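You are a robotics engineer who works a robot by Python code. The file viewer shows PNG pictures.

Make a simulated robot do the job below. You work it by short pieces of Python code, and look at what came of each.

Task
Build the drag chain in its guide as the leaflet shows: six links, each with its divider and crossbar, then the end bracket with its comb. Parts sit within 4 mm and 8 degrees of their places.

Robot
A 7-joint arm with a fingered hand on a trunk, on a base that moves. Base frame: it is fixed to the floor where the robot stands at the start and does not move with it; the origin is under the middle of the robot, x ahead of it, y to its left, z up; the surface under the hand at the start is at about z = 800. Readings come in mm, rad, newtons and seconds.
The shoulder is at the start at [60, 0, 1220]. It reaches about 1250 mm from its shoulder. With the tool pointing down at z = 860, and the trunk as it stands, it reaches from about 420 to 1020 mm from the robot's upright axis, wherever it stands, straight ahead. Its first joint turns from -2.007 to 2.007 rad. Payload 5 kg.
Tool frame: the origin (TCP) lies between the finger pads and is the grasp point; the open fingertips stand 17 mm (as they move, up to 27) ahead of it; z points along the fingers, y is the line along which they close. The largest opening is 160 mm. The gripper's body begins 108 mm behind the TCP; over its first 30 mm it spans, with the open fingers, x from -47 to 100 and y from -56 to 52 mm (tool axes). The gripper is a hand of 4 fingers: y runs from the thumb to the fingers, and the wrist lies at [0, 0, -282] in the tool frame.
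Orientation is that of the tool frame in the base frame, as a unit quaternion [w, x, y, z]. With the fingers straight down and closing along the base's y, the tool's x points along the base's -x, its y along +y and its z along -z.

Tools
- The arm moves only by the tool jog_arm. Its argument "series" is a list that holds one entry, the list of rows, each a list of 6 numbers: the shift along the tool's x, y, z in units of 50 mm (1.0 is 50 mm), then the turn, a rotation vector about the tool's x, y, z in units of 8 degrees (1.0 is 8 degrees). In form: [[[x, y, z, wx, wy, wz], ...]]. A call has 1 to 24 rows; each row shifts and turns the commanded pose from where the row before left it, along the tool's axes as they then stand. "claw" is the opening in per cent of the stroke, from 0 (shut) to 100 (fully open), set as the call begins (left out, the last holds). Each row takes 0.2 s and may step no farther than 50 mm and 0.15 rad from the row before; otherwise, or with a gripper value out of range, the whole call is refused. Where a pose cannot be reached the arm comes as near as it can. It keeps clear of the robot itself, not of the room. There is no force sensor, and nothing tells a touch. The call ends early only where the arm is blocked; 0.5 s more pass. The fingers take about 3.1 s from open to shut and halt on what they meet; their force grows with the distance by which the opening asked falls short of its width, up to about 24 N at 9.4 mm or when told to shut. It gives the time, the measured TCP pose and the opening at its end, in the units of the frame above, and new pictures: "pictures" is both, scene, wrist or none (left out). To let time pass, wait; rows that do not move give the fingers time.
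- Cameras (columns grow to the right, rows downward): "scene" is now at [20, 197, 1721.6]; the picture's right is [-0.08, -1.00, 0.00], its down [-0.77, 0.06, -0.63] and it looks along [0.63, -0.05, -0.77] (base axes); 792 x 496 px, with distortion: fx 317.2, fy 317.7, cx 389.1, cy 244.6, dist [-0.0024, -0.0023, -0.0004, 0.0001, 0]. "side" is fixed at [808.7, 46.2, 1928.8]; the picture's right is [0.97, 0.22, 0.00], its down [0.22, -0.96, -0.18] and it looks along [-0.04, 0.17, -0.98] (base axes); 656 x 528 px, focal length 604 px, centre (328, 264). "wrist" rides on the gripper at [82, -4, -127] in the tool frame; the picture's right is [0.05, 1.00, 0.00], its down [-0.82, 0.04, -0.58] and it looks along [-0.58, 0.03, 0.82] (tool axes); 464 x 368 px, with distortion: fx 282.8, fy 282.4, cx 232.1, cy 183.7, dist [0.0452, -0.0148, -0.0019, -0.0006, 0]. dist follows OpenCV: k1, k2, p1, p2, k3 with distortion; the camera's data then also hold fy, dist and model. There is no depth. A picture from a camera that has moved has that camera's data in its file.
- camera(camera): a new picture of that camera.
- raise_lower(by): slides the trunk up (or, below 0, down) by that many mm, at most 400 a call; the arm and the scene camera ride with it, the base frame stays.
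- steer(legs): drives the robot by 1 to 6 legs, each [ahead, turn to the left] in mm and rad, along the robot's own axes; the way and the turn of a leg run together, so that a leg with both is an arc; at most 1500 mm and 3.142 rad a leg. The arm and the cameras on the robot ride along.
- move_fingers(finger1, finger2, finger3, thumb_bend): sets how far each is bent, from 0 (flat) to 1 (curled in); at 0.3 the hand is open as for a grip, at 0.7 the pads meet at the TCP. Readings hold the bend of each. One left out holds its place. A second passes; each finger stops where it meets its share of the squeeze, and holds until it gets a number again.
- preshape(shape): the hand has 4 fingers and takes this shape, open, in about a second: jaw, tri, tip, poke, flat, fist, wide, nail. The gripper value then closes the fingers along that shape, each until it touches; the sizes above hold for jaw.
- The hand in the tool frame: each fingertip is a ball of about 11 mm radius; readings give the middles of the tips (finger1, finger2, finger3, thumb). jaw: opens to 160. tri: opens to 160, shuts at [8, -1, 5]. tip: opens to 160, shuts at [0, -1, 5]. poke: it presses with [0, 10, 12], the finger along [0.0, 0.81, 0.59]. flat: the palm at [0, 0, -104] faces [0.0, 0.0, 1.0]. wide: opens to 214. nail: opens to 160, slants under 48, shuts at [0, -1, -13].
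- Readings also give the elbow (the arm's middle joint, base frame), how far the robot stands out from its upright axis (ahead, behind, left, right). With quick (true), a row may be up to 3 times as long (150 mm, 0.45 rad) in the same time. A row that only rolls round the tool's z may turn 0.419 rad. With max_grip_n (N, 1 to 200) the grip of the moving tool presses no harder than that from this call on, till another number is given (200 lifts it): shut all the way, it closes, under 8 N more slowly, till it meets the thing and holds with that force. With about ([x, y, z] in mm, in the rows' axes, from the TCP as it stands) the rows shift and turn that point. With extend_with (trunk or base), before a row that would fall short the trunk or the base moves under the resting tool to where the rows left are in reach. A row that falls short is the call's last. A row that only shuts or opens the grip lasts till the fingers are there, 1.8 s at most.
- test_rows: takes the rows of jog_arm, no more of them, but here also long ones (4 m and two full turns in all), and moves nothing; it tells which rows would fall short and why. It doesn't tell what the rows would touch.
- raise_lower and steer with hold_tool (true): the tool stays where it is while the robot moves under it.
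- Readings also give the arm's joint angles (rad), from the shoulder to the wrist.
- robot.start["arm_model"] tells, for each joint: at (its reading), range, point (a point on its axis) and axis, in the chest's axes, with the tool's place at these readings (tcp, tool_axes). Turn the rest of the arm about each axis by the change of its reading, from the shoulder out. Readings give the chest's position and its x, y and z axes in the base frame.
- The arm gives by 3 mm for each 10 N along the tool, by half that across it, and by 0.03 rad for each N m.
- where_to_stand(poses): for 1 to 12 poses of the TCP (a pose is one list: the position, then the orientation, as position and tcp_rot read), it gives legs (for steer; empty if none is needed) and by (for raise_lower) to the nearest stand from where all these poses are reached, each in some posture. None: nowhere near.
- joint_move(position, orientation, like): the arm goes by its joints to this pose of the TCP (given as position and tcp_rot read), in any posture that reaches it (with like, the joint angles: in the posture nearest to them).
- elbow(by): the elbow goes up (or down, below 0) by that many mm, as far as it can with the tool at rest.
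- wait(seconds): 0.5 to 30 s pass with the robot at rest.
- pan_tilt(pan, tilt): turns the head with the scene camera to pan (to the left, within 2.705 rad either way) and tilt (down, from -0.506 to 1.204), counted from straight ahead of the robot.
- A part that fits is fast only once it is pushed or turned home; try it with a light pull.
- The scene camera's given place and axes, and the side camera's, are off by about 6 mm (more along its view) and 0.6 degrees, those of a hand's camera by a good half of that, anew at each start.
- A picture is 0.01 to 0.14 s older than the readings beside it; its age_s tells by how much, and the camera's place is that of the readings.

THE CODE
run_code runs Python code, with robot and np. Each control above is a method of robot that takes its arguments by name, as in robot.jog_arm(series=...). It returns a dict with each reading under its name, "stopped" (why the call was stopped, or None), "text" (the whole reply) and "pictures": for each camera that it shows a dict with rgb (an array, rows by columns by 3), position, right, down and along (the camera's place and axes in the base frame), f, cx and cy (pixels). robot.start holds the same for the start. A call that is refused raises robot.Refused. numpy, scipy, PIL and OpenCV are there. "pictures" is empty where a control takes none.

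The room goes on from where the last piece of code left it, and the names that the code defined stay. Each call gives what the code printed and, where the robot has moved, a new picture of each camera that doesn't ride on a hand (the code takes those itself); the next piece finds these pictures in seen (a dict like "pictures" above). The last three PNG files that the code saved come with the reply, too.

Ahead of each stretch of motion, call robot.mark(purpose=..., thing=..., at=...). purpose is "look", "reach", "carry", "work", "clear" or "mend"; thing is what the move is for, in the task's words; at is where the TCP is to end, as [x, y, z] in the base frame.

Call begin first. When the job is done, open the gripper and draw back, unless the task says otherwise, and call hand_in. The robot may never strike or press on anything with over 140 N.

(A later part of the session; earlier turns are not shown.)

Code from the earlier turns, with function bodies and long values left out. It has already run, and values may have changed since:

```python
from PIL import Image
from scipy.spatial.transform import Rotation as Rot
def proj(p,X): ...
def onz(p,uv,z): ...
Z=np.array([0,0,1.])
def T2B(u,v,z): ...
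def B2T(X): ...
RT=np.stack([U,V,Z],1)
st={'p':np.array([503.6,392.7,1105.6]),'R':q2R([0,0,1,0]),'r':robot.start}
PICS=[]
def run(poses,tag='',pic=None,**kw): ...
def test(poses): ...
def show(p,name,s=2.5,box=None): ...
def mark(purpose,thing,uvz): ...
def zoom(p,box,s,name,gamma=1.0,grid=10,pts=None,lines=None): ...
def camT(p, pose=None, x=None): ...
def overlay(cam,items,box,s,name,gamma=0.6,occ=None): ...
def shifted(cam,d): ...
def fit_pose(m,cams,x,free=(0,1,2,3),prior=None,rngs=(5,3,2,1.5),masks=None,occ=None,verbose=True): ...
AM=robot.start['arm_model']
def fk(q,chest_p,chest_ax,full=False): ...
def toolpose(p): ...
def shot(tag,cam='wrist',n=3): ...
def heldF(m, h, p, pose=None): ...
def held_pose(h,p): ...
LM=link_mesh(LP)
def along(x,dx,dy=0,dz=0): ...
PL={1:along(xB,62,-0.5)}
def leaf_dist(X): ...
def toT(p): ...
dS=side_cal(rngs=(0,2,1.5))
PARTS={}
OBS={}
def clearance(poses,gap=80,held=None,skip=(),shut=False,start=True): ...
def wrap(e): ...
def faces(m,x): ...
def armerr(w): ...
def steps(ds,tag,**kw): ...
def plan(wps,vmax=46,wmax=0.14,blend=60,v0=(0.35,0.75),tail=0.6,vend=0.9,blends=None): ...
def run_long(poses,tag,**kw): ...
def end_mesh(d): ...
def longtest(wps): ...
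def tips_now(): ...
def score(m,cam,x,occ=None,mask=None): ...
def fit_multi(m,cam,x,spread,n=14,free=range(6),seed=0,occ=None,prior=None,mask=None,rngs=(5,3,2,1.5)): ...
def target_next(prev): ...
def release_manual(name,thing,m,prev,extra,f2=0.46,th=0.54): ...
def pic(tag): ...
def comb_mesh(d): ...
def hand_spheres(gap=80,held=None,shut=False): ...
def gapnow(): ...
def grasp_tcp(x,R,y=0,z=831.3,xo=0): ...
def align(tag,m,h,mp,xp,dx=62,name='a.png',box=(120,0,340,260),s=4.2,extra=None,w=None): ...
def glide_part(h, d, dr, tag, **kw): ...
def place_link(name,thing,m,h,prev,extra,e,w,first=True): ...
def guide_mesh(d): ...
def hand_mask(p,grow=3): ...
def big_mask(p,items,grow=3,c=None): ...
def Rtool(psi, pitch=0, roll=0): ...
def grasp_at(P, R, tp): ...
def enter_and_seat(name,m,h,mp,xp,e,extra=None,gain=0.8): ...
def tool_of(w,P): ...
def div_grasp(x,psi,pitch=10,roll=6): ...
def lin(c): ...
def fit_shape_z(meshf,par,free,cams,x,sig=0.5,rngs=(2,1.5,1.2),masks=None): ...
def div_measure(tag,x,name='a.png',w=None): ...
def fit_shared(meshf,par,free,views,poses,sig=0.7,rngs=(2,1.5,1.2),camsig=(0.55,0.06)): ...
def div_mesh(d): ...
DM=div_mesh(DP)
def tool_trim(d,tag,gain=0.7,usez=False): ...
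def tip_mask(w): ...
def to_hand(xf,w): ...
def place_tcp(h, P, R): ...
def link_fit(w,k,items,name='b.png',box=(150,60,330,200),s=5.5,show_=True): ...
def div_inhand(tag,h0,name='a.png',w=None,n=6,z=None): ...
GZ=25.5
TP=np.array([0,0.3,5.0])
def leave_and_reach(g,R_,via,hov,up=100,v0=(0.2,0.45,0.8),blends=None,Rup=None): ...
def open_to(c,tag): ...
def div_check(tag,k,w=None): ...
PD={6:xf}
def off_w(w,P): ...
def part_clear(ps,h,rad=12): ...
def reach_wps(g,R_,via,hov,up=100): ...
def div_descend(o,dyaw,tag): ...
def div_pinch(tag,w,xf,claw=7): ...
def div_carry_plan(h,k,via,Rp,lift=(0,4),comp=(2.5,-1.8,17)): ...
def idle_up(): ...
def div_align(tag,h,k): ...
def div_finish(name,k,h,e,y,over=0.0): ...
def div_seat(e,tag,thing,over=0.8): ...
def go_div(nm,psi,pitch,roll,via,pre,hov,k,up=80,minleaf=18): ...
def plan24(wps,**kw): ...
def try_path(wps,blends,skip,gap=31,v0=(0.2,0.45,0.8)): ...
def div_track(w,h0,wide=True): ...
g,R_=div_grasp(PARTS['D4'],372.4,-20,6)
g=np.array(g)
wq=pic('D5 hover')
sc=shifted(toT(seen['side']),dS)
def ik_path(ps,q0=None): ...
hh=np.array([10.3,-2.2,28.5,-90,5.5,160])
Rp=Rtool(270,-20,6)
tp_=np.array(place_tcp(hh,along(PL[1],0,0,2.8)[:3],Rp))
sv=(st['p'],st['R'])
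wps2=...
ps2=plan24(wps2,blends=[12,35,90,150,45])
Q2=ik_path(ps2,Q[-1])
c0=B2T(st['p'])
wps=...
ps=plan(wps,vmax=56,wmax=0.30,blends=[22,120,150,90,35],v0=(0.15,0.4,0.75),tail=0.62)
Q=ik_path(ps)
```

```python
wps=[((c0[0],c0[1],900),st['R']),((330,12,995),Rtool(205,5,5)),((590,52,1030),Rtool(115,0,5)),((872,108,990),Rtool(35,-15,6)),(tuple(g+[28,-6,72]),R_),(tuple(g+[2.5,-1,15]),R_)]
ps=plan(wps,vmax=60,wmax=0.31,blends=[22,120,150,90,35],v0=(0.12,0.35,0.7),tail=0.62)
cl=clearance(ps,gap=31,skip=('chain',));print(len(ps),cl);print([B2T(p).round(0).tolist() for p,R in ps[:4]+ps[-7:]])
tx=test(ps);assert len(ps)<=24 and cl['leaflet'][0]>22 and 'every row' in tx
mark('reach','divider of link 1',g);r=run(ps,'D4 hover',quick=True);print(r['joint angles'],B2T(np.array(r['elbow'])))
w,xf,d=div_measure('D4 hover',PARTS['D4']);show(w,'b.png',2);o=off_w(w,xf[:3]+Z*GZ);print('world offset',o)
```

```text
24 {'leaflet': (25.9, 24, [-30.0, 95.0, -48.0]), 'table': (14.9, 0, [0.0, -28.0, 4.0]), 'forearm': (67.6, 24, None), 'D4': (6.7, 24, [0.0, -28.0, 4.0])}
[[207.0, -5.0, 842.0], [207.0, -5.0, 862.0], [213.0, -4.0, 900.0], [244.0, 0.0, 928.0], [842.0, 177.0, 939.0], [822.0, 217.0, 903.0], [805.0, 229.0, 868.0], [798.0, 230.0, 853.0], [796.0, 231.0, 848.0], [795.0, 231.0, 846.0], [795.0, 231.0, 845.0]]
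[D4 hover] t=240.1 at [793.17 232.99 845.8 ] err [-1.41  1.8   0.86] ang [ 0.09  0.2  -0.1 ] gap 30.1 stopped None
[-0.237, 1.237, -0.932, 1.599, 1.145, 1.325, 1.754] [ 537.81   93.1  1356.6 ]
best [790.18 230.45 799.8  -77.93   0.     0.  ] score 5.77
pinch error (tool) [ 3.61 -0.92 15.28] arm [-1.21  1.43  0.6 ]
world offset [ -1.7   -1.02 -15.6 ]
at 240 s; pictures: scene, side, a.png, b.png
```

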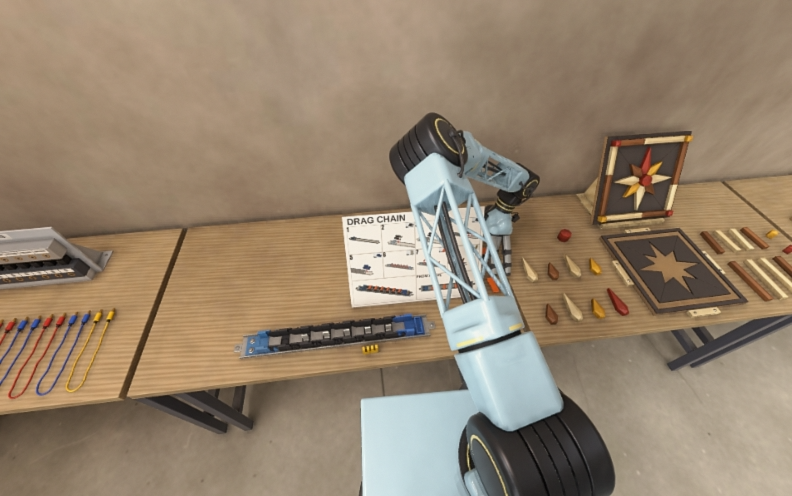

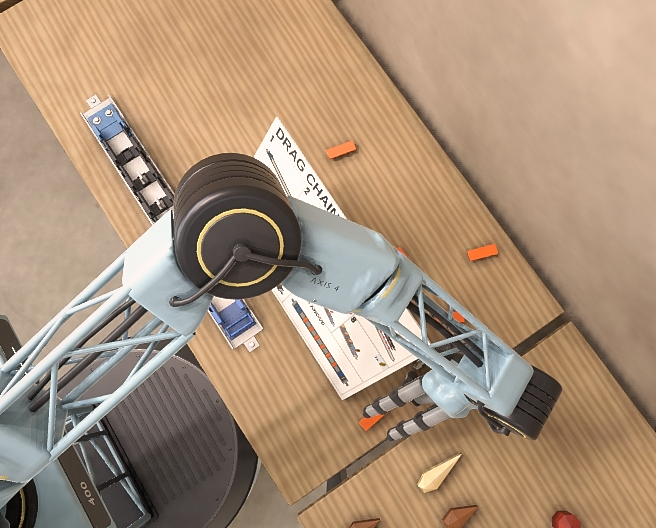

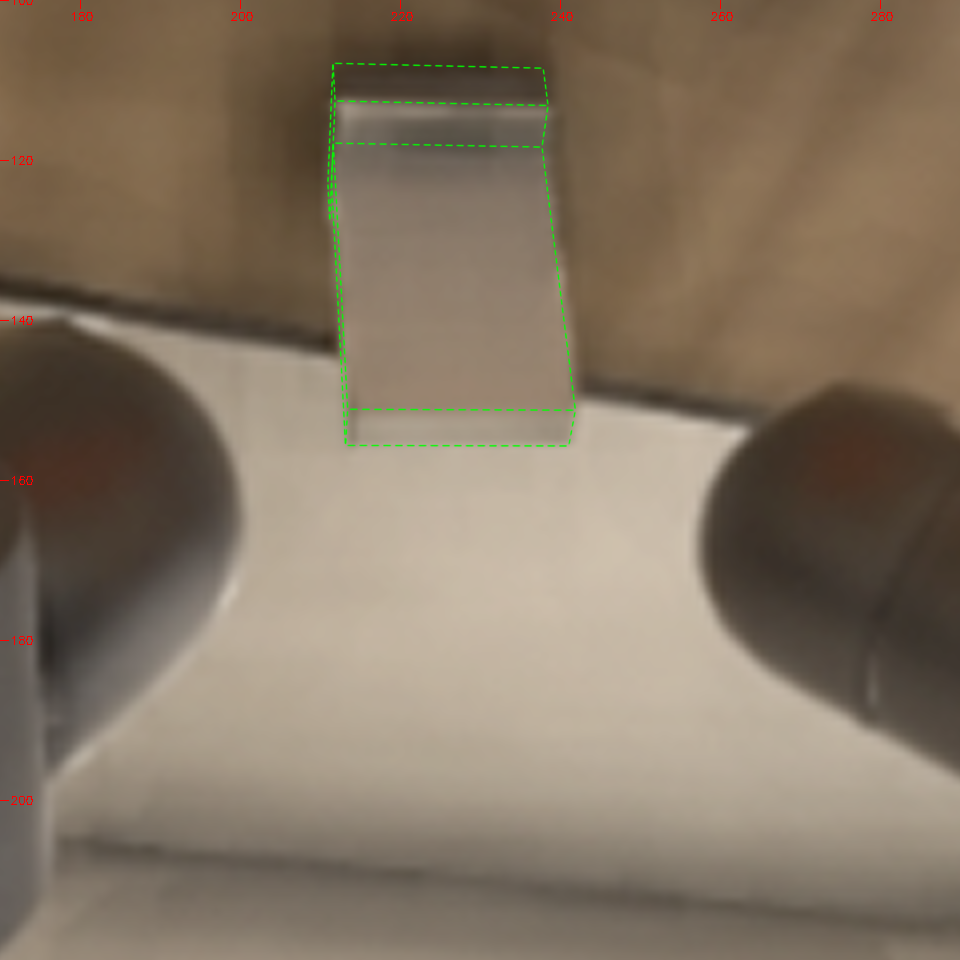

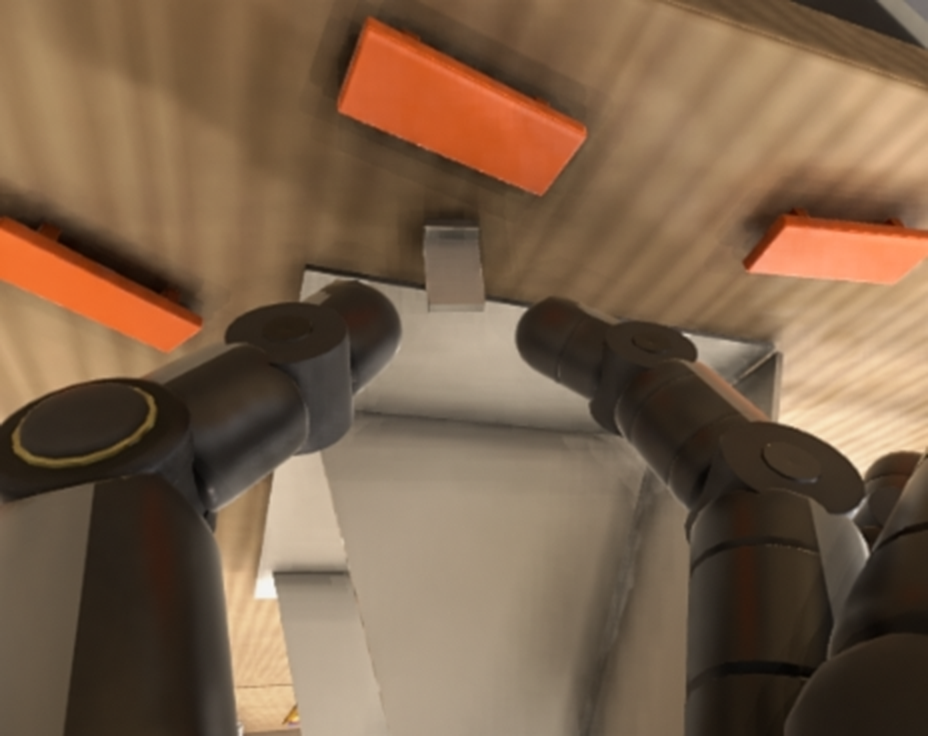

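```python
r=div_descend(o,0,'D4 down')
w,xf,d=div_measure('D4 down',xf,name='b.png')
if abs(d[0])<1.15 and abs(d[1])<1.8: w,h=div_pinch('D4 grip',w,xf)
```

```text
[D4 down] t=241.7 at [792.75 230.67 829.9 ] err [-0.14  0.5   0.56] ang [0.1  0.21 0.01] gap 30.1 stopped None
best [793.04 230.73 799.8  -78.98   0.     0.  ] score 5.14
pinch error (tool) [ 2.03 -0.52 -0.39] arm [-0.21  0.73  0.99]
at 242 s; pictures: scene, side, b.png
```

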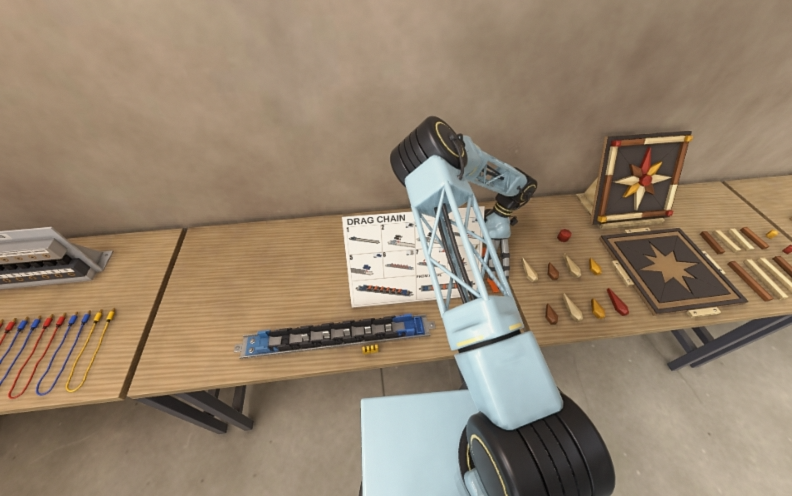

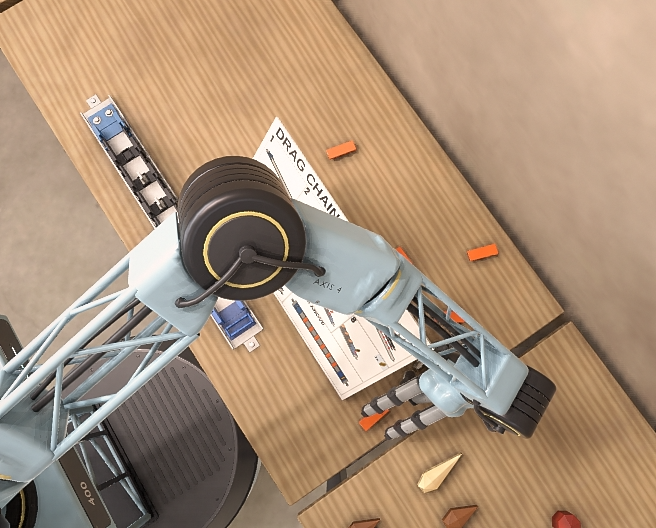

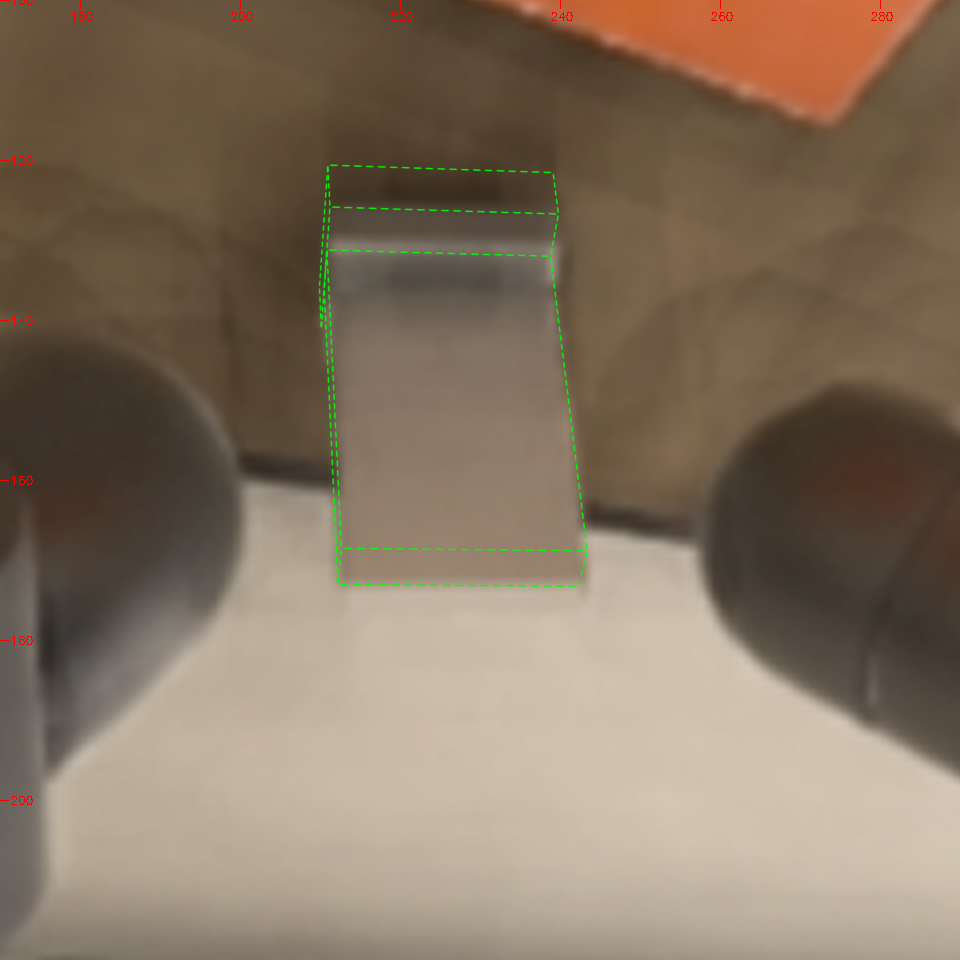

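```python
c=lin(camT(w));mk=hand_mask(w,1)
for u0 in(788.8,789.5,790.2):
    x=fit_pose(DM,[c],[u0,230.6,799.8,-78,0,0],free=(0,1,3),masks=[mk],rngs=(1.5,1.2,1.2));print(score(DM,c,x,mask=mk),tool_of(w,x[:3]+Z*GZ)-TP)
xf=x;overlay(c,[(DM,xf,(0,255,0))],(180,105,280,195),9,'a.png',1.0)
zoom(w,(180,105,280,195),9,'b.png',1.6);
```

```text
pose [789.26 229.91 799.8  -76.38   0.     0.  ] n [81] med px 0.16
4.4382895472488535 [-1.6  -0.67  0.93]
pose [789.3  229.91 799.8  -76.13   0.     0.  ] n [79] med px 0.17
4.457520342121072 [-1.56 -0.66  0.92]
pose [790.02 230.13 799.8  -76.65   0.     0.  ] n [69] med px 0.17
4.554006903202901 [-0.86 -0.69  0.66]
at 242 s; pictures: a.png, b.png
```

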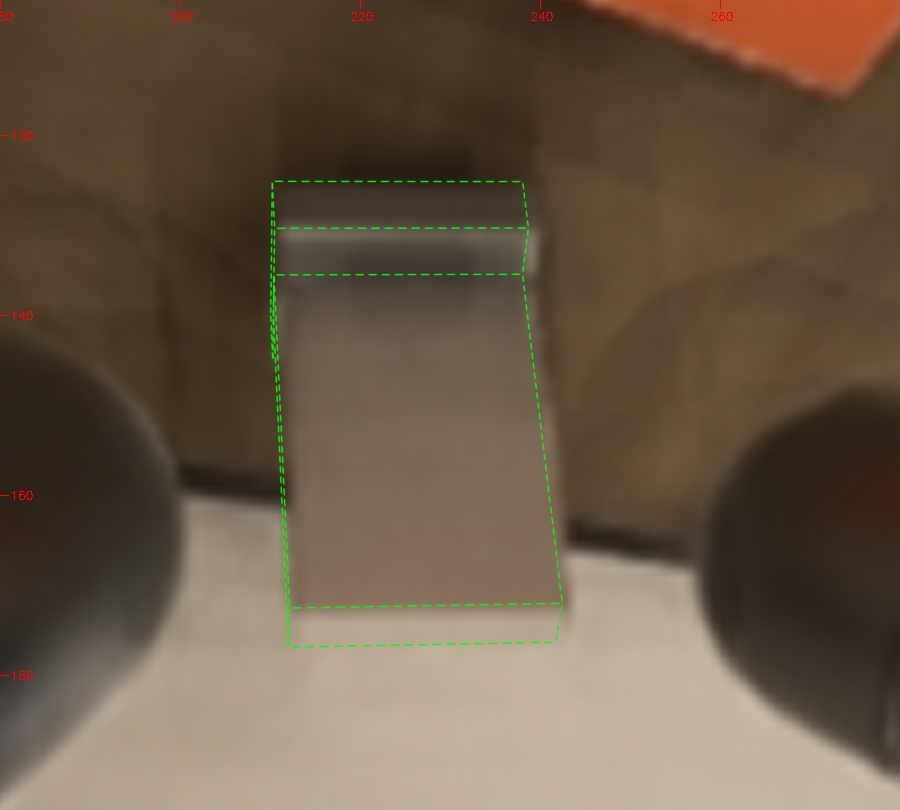

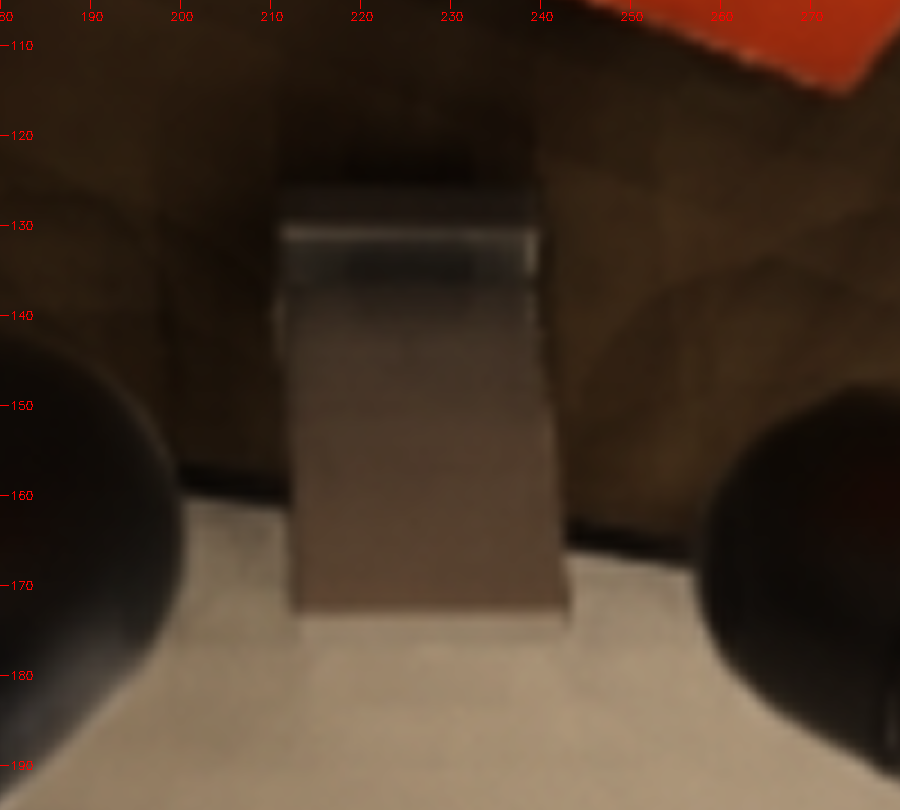

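```python
xf=np.array([789.8,230.4,799.8,-77.5,0,0]);v=RT.T@st['R']@np.array([-0.8,-0.2,0]);v[2]=0
r=steps([v,v,v,v,v],'D4 grip',claw=7,max_grip_n=5);print(r['bend'],r['fingertips'])
w=shot('D4 grip');h0=to_hand(xf,w);print(h0);h=div_track(w,h0)
```

```text
[D4 grip] t=243.6 at [789.8  231.61 829.8 ] err [-2.3   1.41  0.46] ang [0.22 0.   0.04] gap 16.1 stopped None
[0.21, 0.67, 0.22, 0.66] [[29.8, 102.5, 2.2], [0.4, 15.5, 4.8], [-30.5, 100.9, 2.5], [-0.4, -18.7, 2.3]]
[   8.83   -2.08   28.31   89.88   -5.74 -159.97]
h [   9.15   -1.33   28.31   89.06   -4.78 -158.99] pinch [0.04 0.8  4.59] score 5.20
at 244 s; pictures: scene, side, a.png
```

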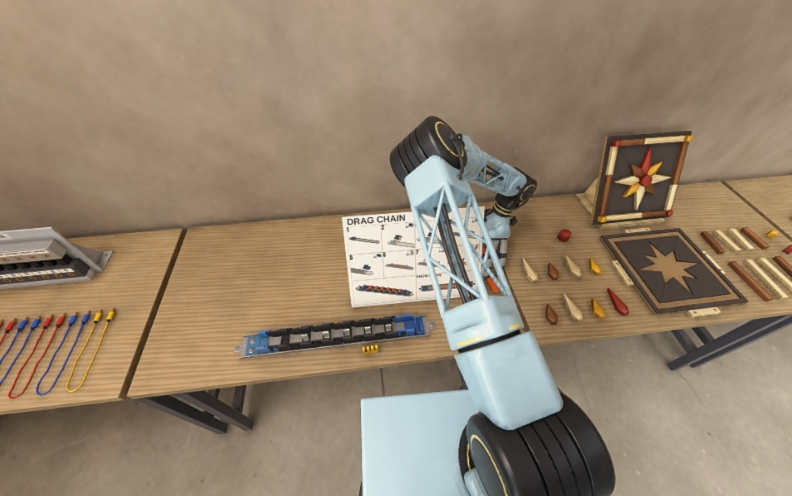

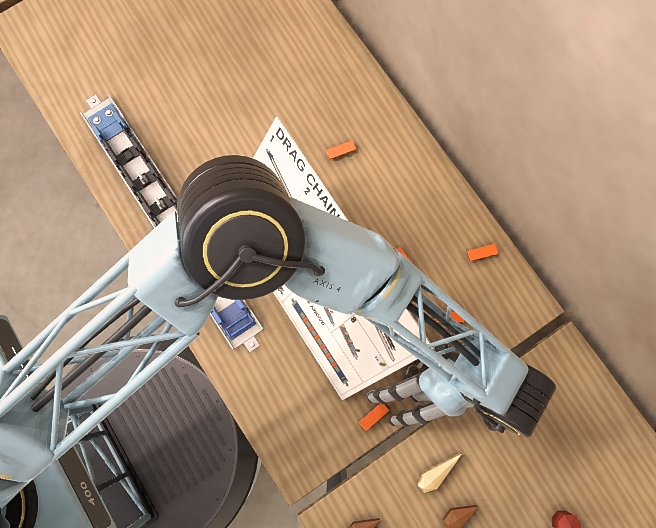

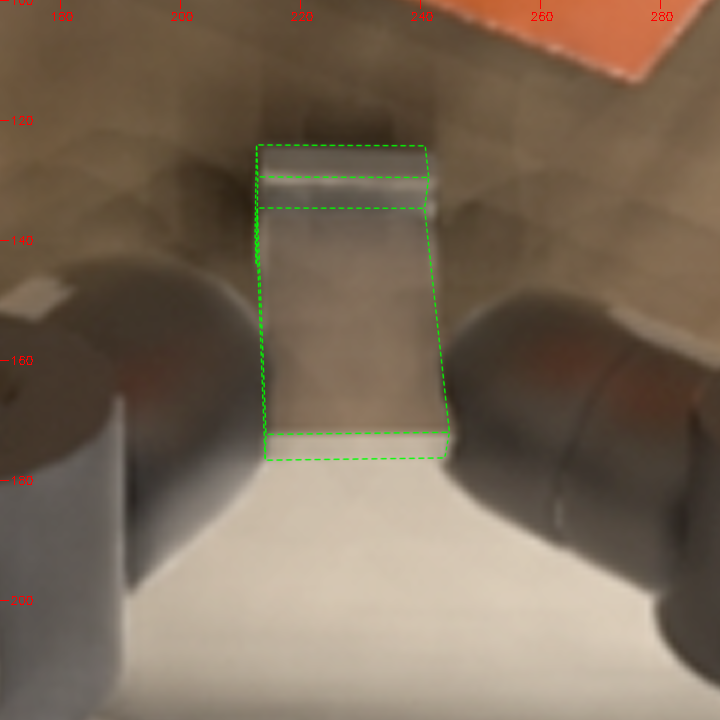

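```python
def arm_check(ps,verbose=True):
    Q=ik_path(ps);r=st['r'];dmin=(1e9,0);lim=np.array(AM['range'])
    for i,q in enumerate(Q):
        t,R,pts=fk(q,r['chest position'],r['chest axes'],True);wr=t+R@[0,0,-282];F=B2T(wr+(pts[3]-wr)*np.linspace(0,1,20)[:,None]);d=leaf_dist(F).min()-58
        if d<dmin[0]: dmin=(round(float(d),1),i)
    marg=np.minimum(Q-lim[:,0],lim[:,1]-Q).min(0)
    if verbose: print('forearm',dmin,'end q',Q[-1],'margin',marg,'min|j6| %.2f'%np.abs(Q[:,5]).min(),'max step',np.abs(np.diff(Q,axis=0)).max(0),'elbow',B2T(pts[3]).round(0))
    return dmin[0],marg.min(),Q
print(B2T(fk(st['r']['joint angles'],st['r']['chest position'],st['r']['chest axes'],True)[2][3]),B2T(np.array(st['r']['elbow'])))
wq=pic('D1 above');y=link_fit(wq,1,[heldF(DM,[-6.93,-1.05,29.53,-89.39,4.51,-165.32],wq)],show_=False);PL[1][:2]=y[:2]
OBS.pop('D4')
Rp=Rtool(89.5,-21,6.5);tp_=np.array(place_tcp(h,along(PL[1],0,0,2.8)[:3],Rp));hov=tp_+[2,-1.5,17];c0=B2T(st['p'])
wps=[((c0[0]+4,c0[1],862),st['R']),((c0[0]+34,c0[1]-8,915),st['R']),((862,100,990),Rtool(25,-17,6)),((540,45,1010),Rtool(60,-10,6)),((hov[0]+25,hov[1],930),Rp),((hov[0]+1,hov[1],878),Rp),(tuple(hov),Rp)]
ps=plan(wps,vmax=62,wmax=0.2,blends=[12,35,90,150,45,12],v0=(0.1,0.3,0.65),tail=0.62)
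print(len(ps),clearance(ps,gap=14,skip=('chain',)),part_clear(ps,h));arm_check(ps);print(test(ps))
print([B2T(p).round(0).tolist() for p,R in ps[:4]+ps[-7:]])
```

```text
[ 542.82   95.03 1350.65] [ 540.85   95.55 1350.7 ]
link 1 [142.82  -3.44 803.1   -0.03   0.     0.  ] with z [142.43  -3.32 802.41   0.05   0.     0.  ] score 6.06
22 {'leaflet': (21.9, 0, [-30.0, 110.0, -31.0]), 'table': (10.7, 0, [0.0, -20.0, 4.0]), 'forearm': (58.4, 0, None), 'B5': (19.1, 0, [0.0, 18.0, 6.0])} 60.567430068620496
forearm (36.7, 0) end q [-1.37  1.1  -0.77  1.71  0.94  1.18  1.65] margin [0.56 1.09 1.39 0.33 1.72 0.63 1.25] min|j6| 1.00 max step [0.16 0.09 0.06 0.15 0.07 0.08 0.15] elbow [ 161. -247. 1419.]
every row is in reach
fingertips at the last pose, as now bent (base frame): [[427.0, 319.0, 851.0], [343.0, 354.0, 850.0], [387.0, 279.0, 872.0], [317.0, 378.0, 848.0]]
[[793.0, 230.0, 835.0], [795.0, 230.0, 854.0], [812.0, 226.0, 889.0], [835.0, 193.0, 933.0], [218.0, 3.0, 941.0], [164.0, -3.0, 916.0], [145.0, -3.0, 878.0], [143.0, -3.0, 862.0], [143.0, -3.0, 856.0], [143.0, -3.0, 853.0], [143.0, -3.0, 853.0]]
at 244 s; pictures: scene, side
```

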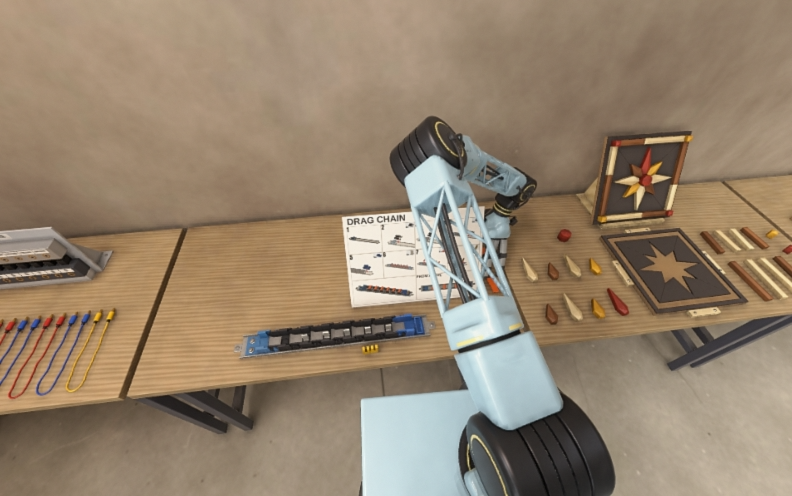

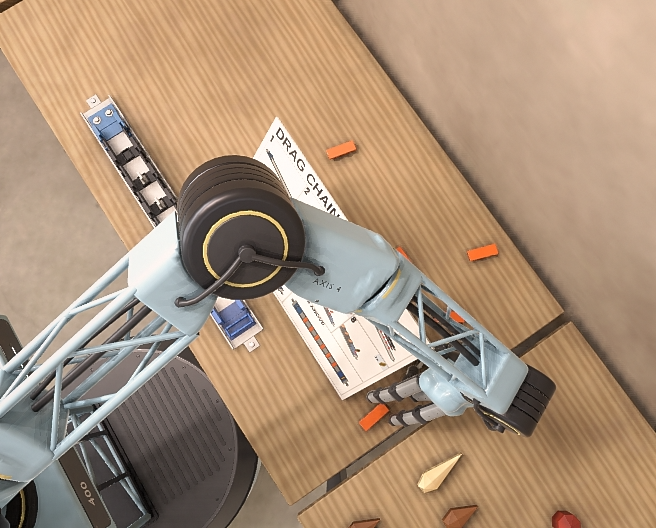

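```python
Rp=Rtool(89.5,-20.5,7.2);tp_=np.array(place_tcp(h,along(PL[1],0,0,2.8)[:3],Rp));hov=tp_+[1.5,-1.5,17]
wps=[((c0[0]+4,c0[1],862),st['R']),((c0[0]+34,c0[1]-8,915),st['R']),((862,100,990),Rtool(25,-17,6)),((540,45,1010),Rtool(60,-10,6)),((hov[0]+25,hov[1],930),Rp),((hov[0]+1,hov[1],880),Rp),(tuple(hov),Rp)]
ps=plan(wps,vmax=56,wmax=0.2,blends=[12,35,90,150,45,12],v0=(0.1,0.3,0.65),tail=0.62);assert len(ps)<=24
mark('carry','divider of link 1',tp_)
idle_up()
r=run(ps,'D4 carry',quick=True);print(r['joint angles'],r['bend'],r['fingertips'])
w,h,y,e=div_align('D4 above',h,1);show(w,'c.png',2)
```

```text
[idle up] t=244.5 at [789.8  231.61 829.9 ] err [-2.3   1.41  0.56] ang [0.22 0.   0.04] gap 118.9 stopped None
[0.14, 0.67, 0.15, 0.66] [[29.7, 110.7, -3.9], [0.4, 15.5, 4.8], [-30.5, 108.8, -2.0], [-0.4, -18.7, 2.3]]
[D4 carry] t=249.5 at [142.83  -2.47 851.4 ] err [ 1.11  1.   -1.17] ang [-0.22 -0.19  0.13] gap 120.5 stopped None
[-1.379, 1.105, -0.775, 1.705, 0.93, 1.175, 1.665] [0.12, 0.67, 0.14, 0.66] [[30.3, 112.4, -4.8], [0.4, 15.5, 4.8], [-30.4, 111.1, -4.2], [-0.4, -18.7, 2.3]]
h [   9.06   -1.65   28.31   89.77   -4.28 -159.65] pinch [0.2  0.17 4.47] score 6.92
link 1 [144.07  -4.09 803.1   -0.03   0.     0.  ] with z [144.1   -3.95 803.24   0.26   0.     0.  ] score 4.47
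divider - place [-0.13 -0.28 15.65  0.54 -2.76 -0.42] arm [ 0.3   0.8  -1.21]
idle tips [[253.0, 31.0, 859.0], [251.0, -26.0, 879.0]]
at 250 s; pictures: scene, side, a.png, b.png, c.png
```

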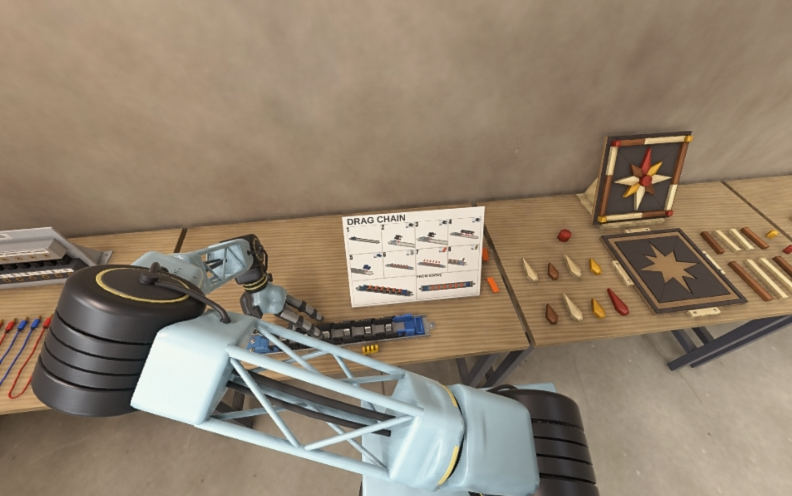

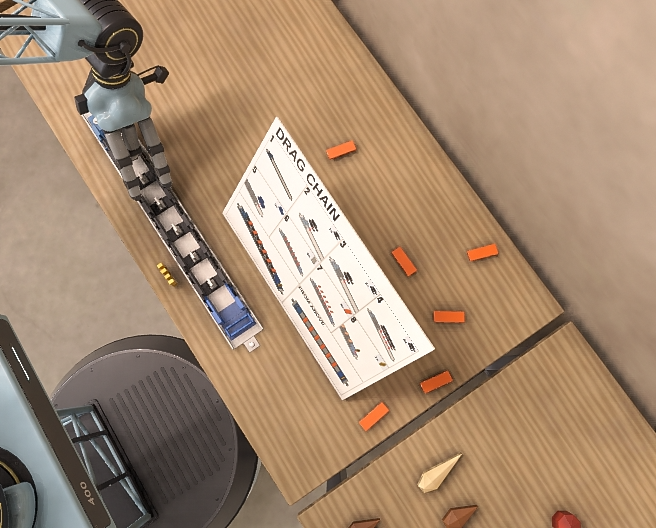

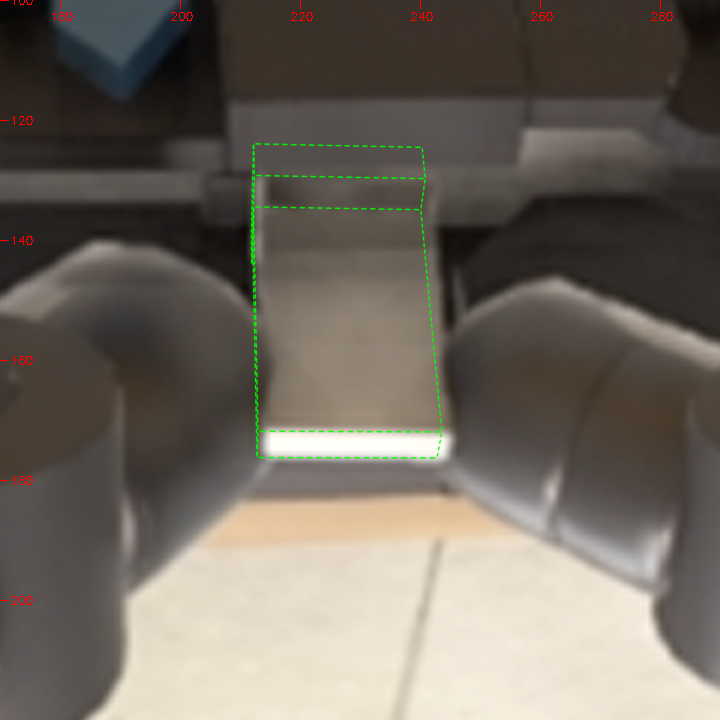

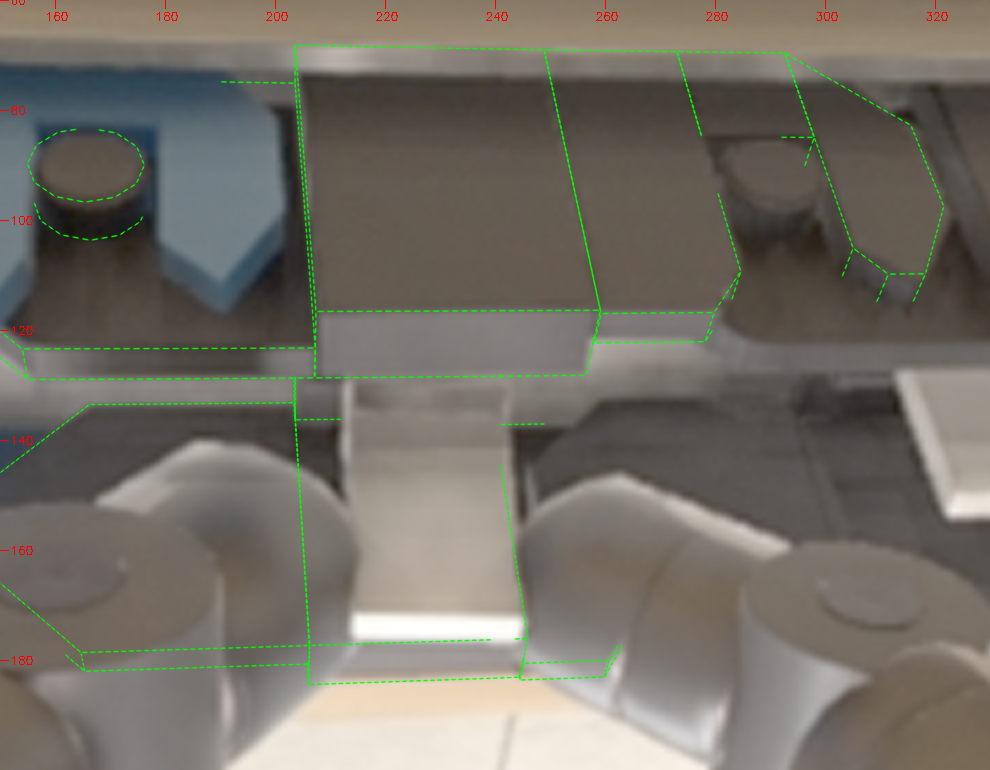

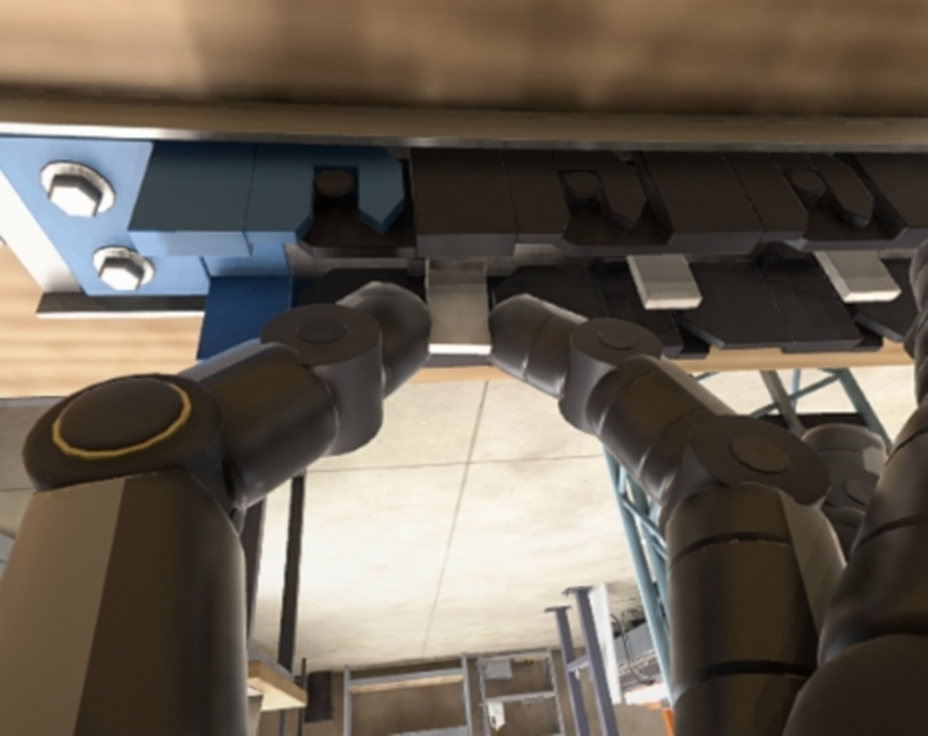

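```python
PL[1][:2]=[143.6,-3.7]
arm=RT.T@st['R']@h[:3];p0=st['p'].copy();R0=st['R'].copy();ps=[];H=16.0
for dz,f in((-2.5,0.45),(-6,0.85),(-9.5,1),(-12.5,1),(-14.6,1),(-15.7,1),(-H,1)):
    Rr=Rot.from_rotvec(np.radians([0,-0.8*f,2.5*f])).as_matrix()
    ps.append((p0+RT@(np.array([-0.2*f,0.1*f,dz])+arm-Rr@arm),RT@Rr@RT.T@R0))
mark('work','divider of link 1',B2T(ps[-1][0]))
r=run(ps,'D4 seat')
w=shot('D4 seat');h2=div_track(w,h,wide=False);y=link_fit(w,1,[heldF(DM,h2,w)]);print(wrap(held_pose(h2,w)-along(y,0,0,2.8)),armerr(w))
t,R=toolpose(w);print('idle tips',B2T(t+np.array(w['r']['fingertips'])[[0,2]]@R.T).round(0).tolist())
```

```text
[D4 seat] t=251.2 at [140.84  -2.84 837.6 ] err [-0.2   0.63  1.06] ang [-0.24  0.02 -0.44] gap 120.5 stopped None
h [   9.11   -1.43   28.31   90.98   -4.33 -160.14] pinch [0.42 0.23 4.4 ] score 4.38
link 1 [143.69  -2.75 803.1   -0.03   0.     0.  ] with z [143.72  -3.05 802.74   0.04   0.     0.  ] score 4.53
[-1.25 -1.12  1.73  1.65 -3.81 -0.8 ] [-1.14  0.72  0.36]
idle tips [[250.0, 35.0, 845.0], [250.0, -22.0, 866.0]]
at 251 s; pictures: scene, side, a.png, b.png
```

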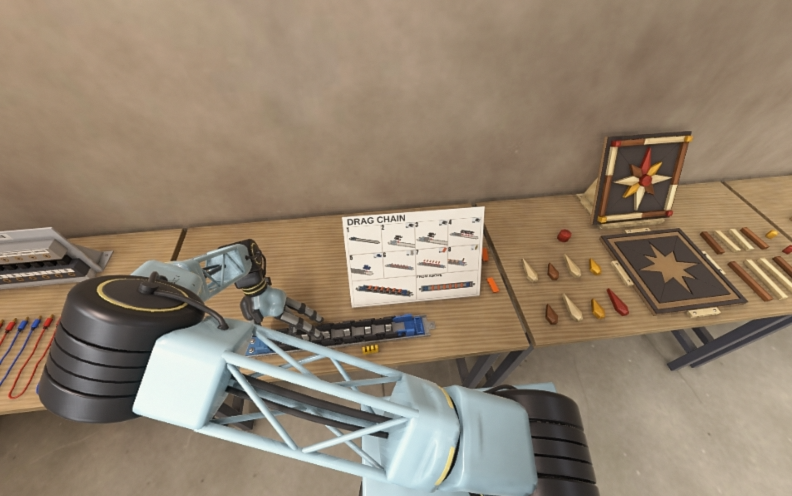

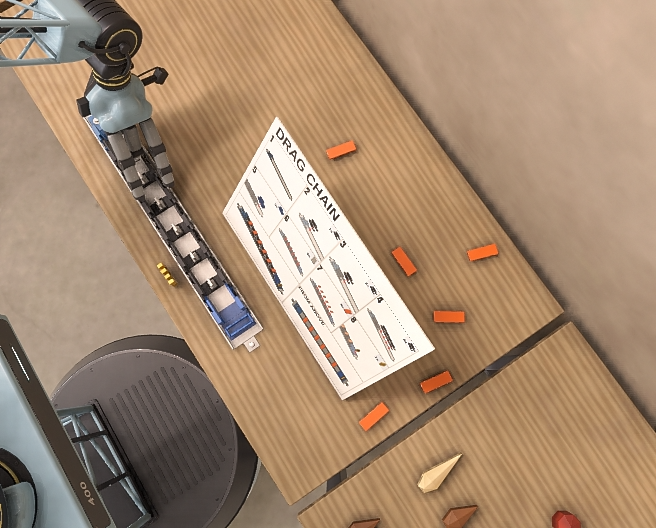

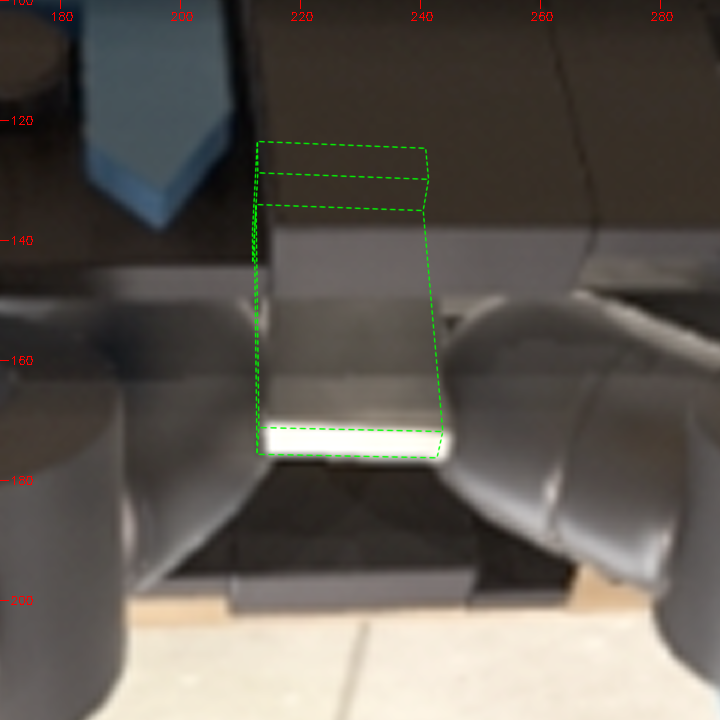

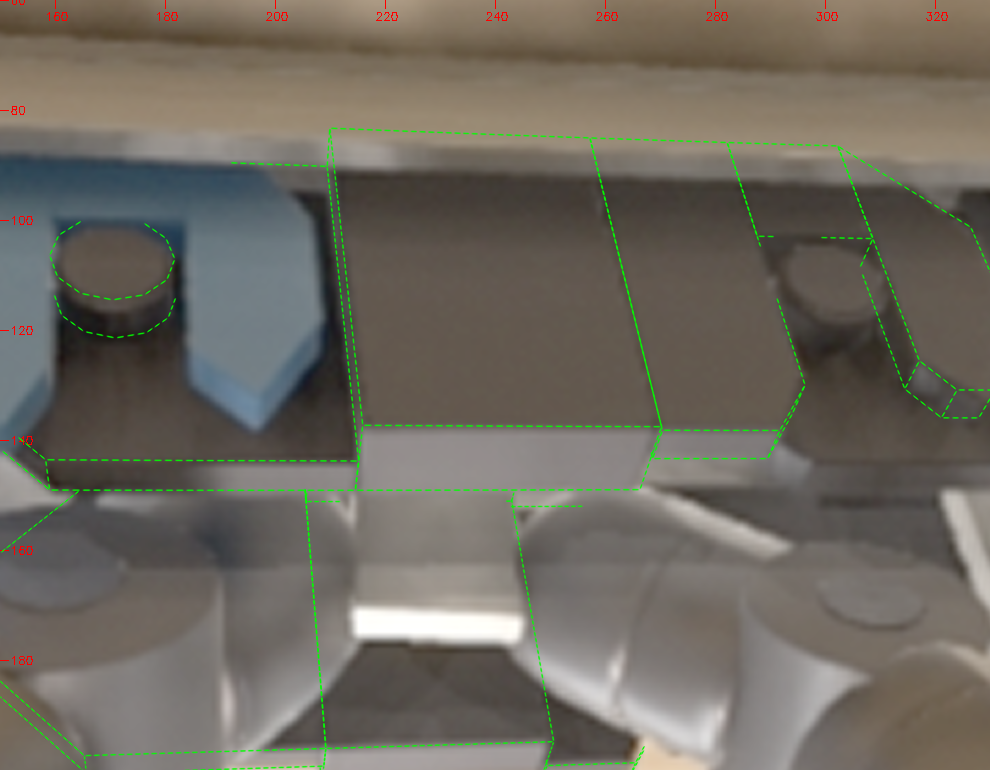

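```python
r=steps([(0.2,0.4,-0.9),(0.3,0.7,-1.6),(0.3,0.7,-1.7)],'D4 home')
w=shot('D4 home');y=link_fit(w,1,[heldF(DM,h,w)],show_=False);print(wrap(held_pose(h,w)-along(y,0,0,2.8)),armerr(w))
mark('clear','divider of link 1',B2T(st['p']));r=open_to(19,'D4 open')
w=shot('D4 open');y=link_fit(w,1,[],show_=False);c=lin(camT(w));x0=along(y,0,0,2.8)
xf=fit_multi(DM,c,x0,[0.5,0.5,0.5,1,0,0],free=(0,1,2,3),n=6,mask=tip_mask(w),occ=faces(LM,y),prior=[1,1,1,5,5,5],rngs=(3,2,1.5,1.2));print(wrap(xf-x0))
x2=along(PL[2],0,0,2.8)
overlay(c,[(DM,x0,(0,255,0)),(DM,PD[2],(0,255,0))],(170,100,380,220),4.6,'a.png',0.7,occ=np.vstack([faces(LM,y),faces(LM,PL[2])]));
```

```text
[D4 home] t=251.9 at [139.5   -2.44 836.3 ] err [-1.84  0.33  1.46] ang [-0.24  0.02 -0.44] gap 120.4 stopped None
link 1 [143.01  -3.44 803.1   -0.03   0.     0.  ] with z [143.25  -3.86 802.71   0.16   0.     0.  ] score 4.53
[-1.46 -0.16  0.92  2.67 -3.44 -0.51] [-1.91  0.25  1.24]
[D4 open] t=253.3 at [140.07  -2.46 835.8 ] err [-1.27  0.31  0.96] ang [-0.24  0.02 -0.44] gap 28.2 stopped None
link 1 [143.17  -3.44 803.1   -0.03   0.     0.  ] with z [143.48  -4.08 802.58   0.05   0.     0.  ] score 4.61
best [142.56  -1.89 809.19   0.51   0.     0.  ] score 11.18
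[-0.91  2.19  3.81  0.47  0.    0.  ]
at 253 s; pictures: scene, side, a.png
```

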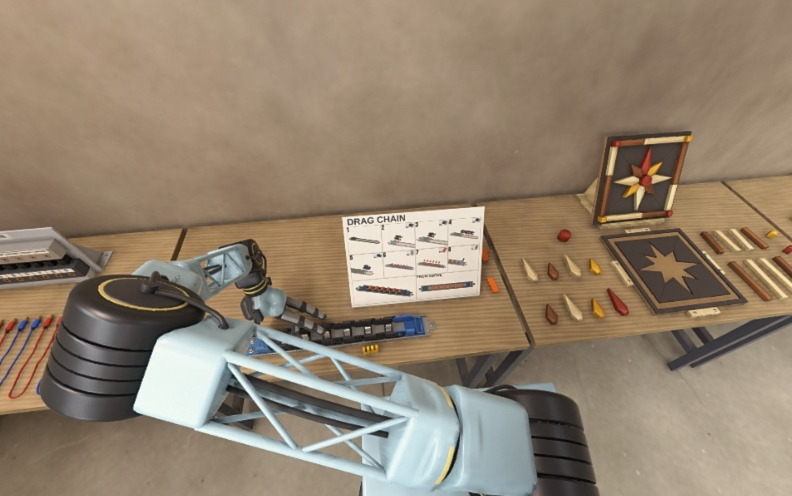

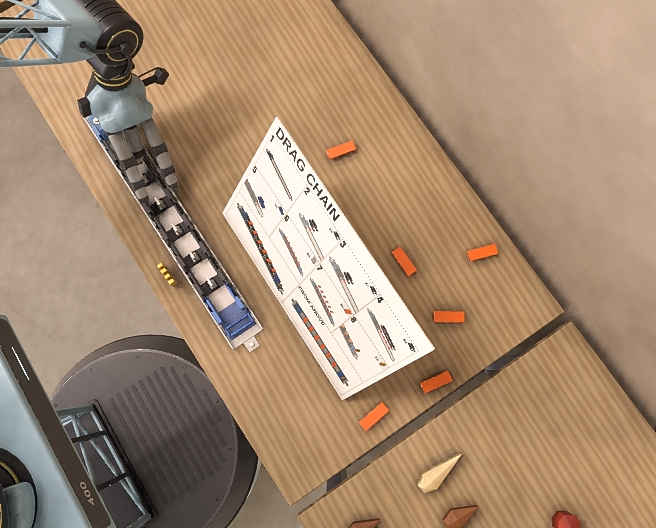

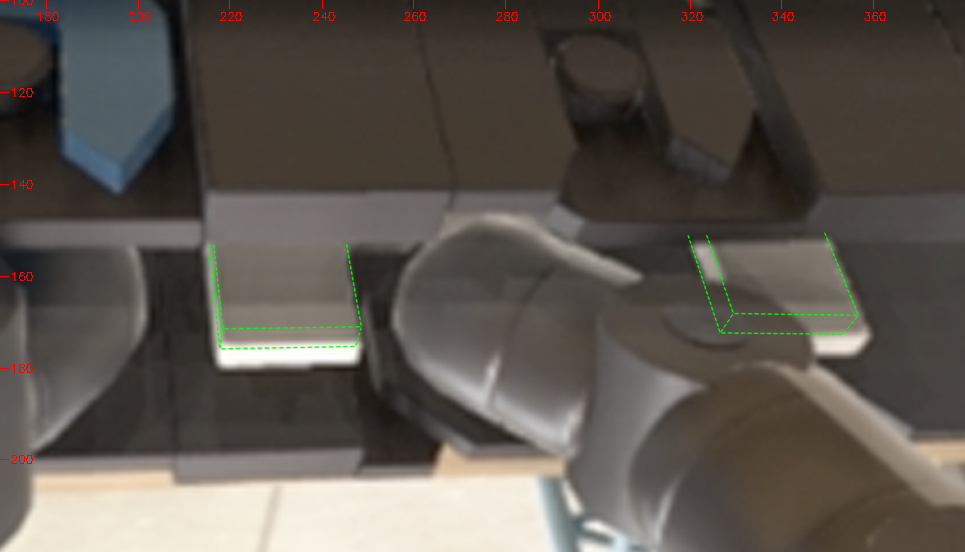

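```python
def tile(ims,name,cols=2):
    hmax=max(i.shape[0] for i in ims);wmax=max(i.shape[1] for i in ims);rows=(len(ims)+cols-1)//cols
    T=np.zeros((rows*hmax,cols*wmax,3),np.uint8)
    for k,i in enumerate(ims): T[(k//cols)*hmax:(k//cols)*hmax+i.shape[0],(k%cols)*wmax:(k%cols)*wmax+i.shape[1]]=i
    Image.fromarray(T).save(name)
def around(w,P,half=(30,30),s=9,g=0.5,items=None,occ=None):
    c=camT(w);q=proj(c,np.array(P,float))[0];box=(int(q[0]-half[0]),int(q[1]-half[1]),int(q[0]+half[0]),int(q[1]+half[1]))
    return overlay(c,items,box,s,None,g,occ) if items else zoom(c,box,s,None,g,10)
print([p['tag'] for p in PICS])
ims=[around(pic('D3 above'),along(PL[5],0,0,4)[:3]),around(pic('D3 above'),along(PL[4],0,0,4)[:3]),around(pic('D3 seat'),along(PL[5],0,0,4)[:3]),around(pic('D5 open'),along(PL[2],0,0,4)[:3])]
tile(ims,'a.png')
ims=[around(pic('D2 above'),along(PL[6],0,0,4)[:3]),around(pic('D6 above'),along(PL[5],0,0,4)[:3]),around(pic('D6 above'),along(PL[6],0,0,4)[:3]),around(pic('D5 above'),along(PL[4],0,0,4)[:3])]
tile(ims,'b.png')
```

```text
['start', 'L1 hover', 'L1 near', 'L1 at', 'L1 grip', 'L1 to guide', 'L1 over seats', 'L1 trim', 'L1 enter', 'L1 press', 'L1 pull', 'L1 press2', 'L1 pull2', 'L1 open', 'before drive', 'after drive', 'scene after drive', 'L5 hover', 'L5 grip', 'L5 over', 'L5 trim', 'L5 trim2', 'L5 enter', 'L5 seat', 'L5 open', 'L4 at', 'L4 grip', 'L4 over', 'L4 trim', 'L4 trim', 'L4 trim', 'L4 enter', 'L4 seat', 'L4 open', 'side now', 'L2 at', 'L2 grip', 'L2 grip b', 'L2 tuck', 'L2 over', 'L2 trim', 'L2 enter', 'L2 seat', 'L2 open', 'L3 at', 'L3 grip', 'L3 ease', 'L3 free', 'L3 regrip', 'L3 over', 'L3 trim', 'L3 enter', 'L3 seat', 'L3 open', 'L6 hover', 'L6 at', 'L6 grip', 'L6 over', 'L6 trim', 'L6 enter', 'L6 seat', 'L6 open', 'E hover', 'E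 at', 'E grip', 'E over', 'E trim', 'E enter', 'E seat', 'E open', 'D3 hover', 'D3 at', 'D3 trim', 'D3 trim2', 'D3 grip', 'D3 above', 'D3 low', 'D3 low2', 'D3 seat', 'D3 open', 'D2 hover', 'D2 down', 'D2 grip', 'D2 grip2', 'D2 above', 'D2 seat', 'D2 open', 'D6 hover', 'D6 down', 'D6 trim', 'D6 grip', 'D6 above', 'D6 seat', 'D6 open', 'D5 hover', 'D5 down', 'D5 grip', 'D5 above', 'D5 seat', 'D5 open', 'D1 hover', 'D1 down', 'D1 grip', 'D1 above', 'D1 seat', 'D1 open', 'D4 hover', 'D4 down', 'D4 grip', 'D4 above', 'D4 seat', 'D4 home', 'D4 open']
at 253 s; pictures: a.png, b.png
```

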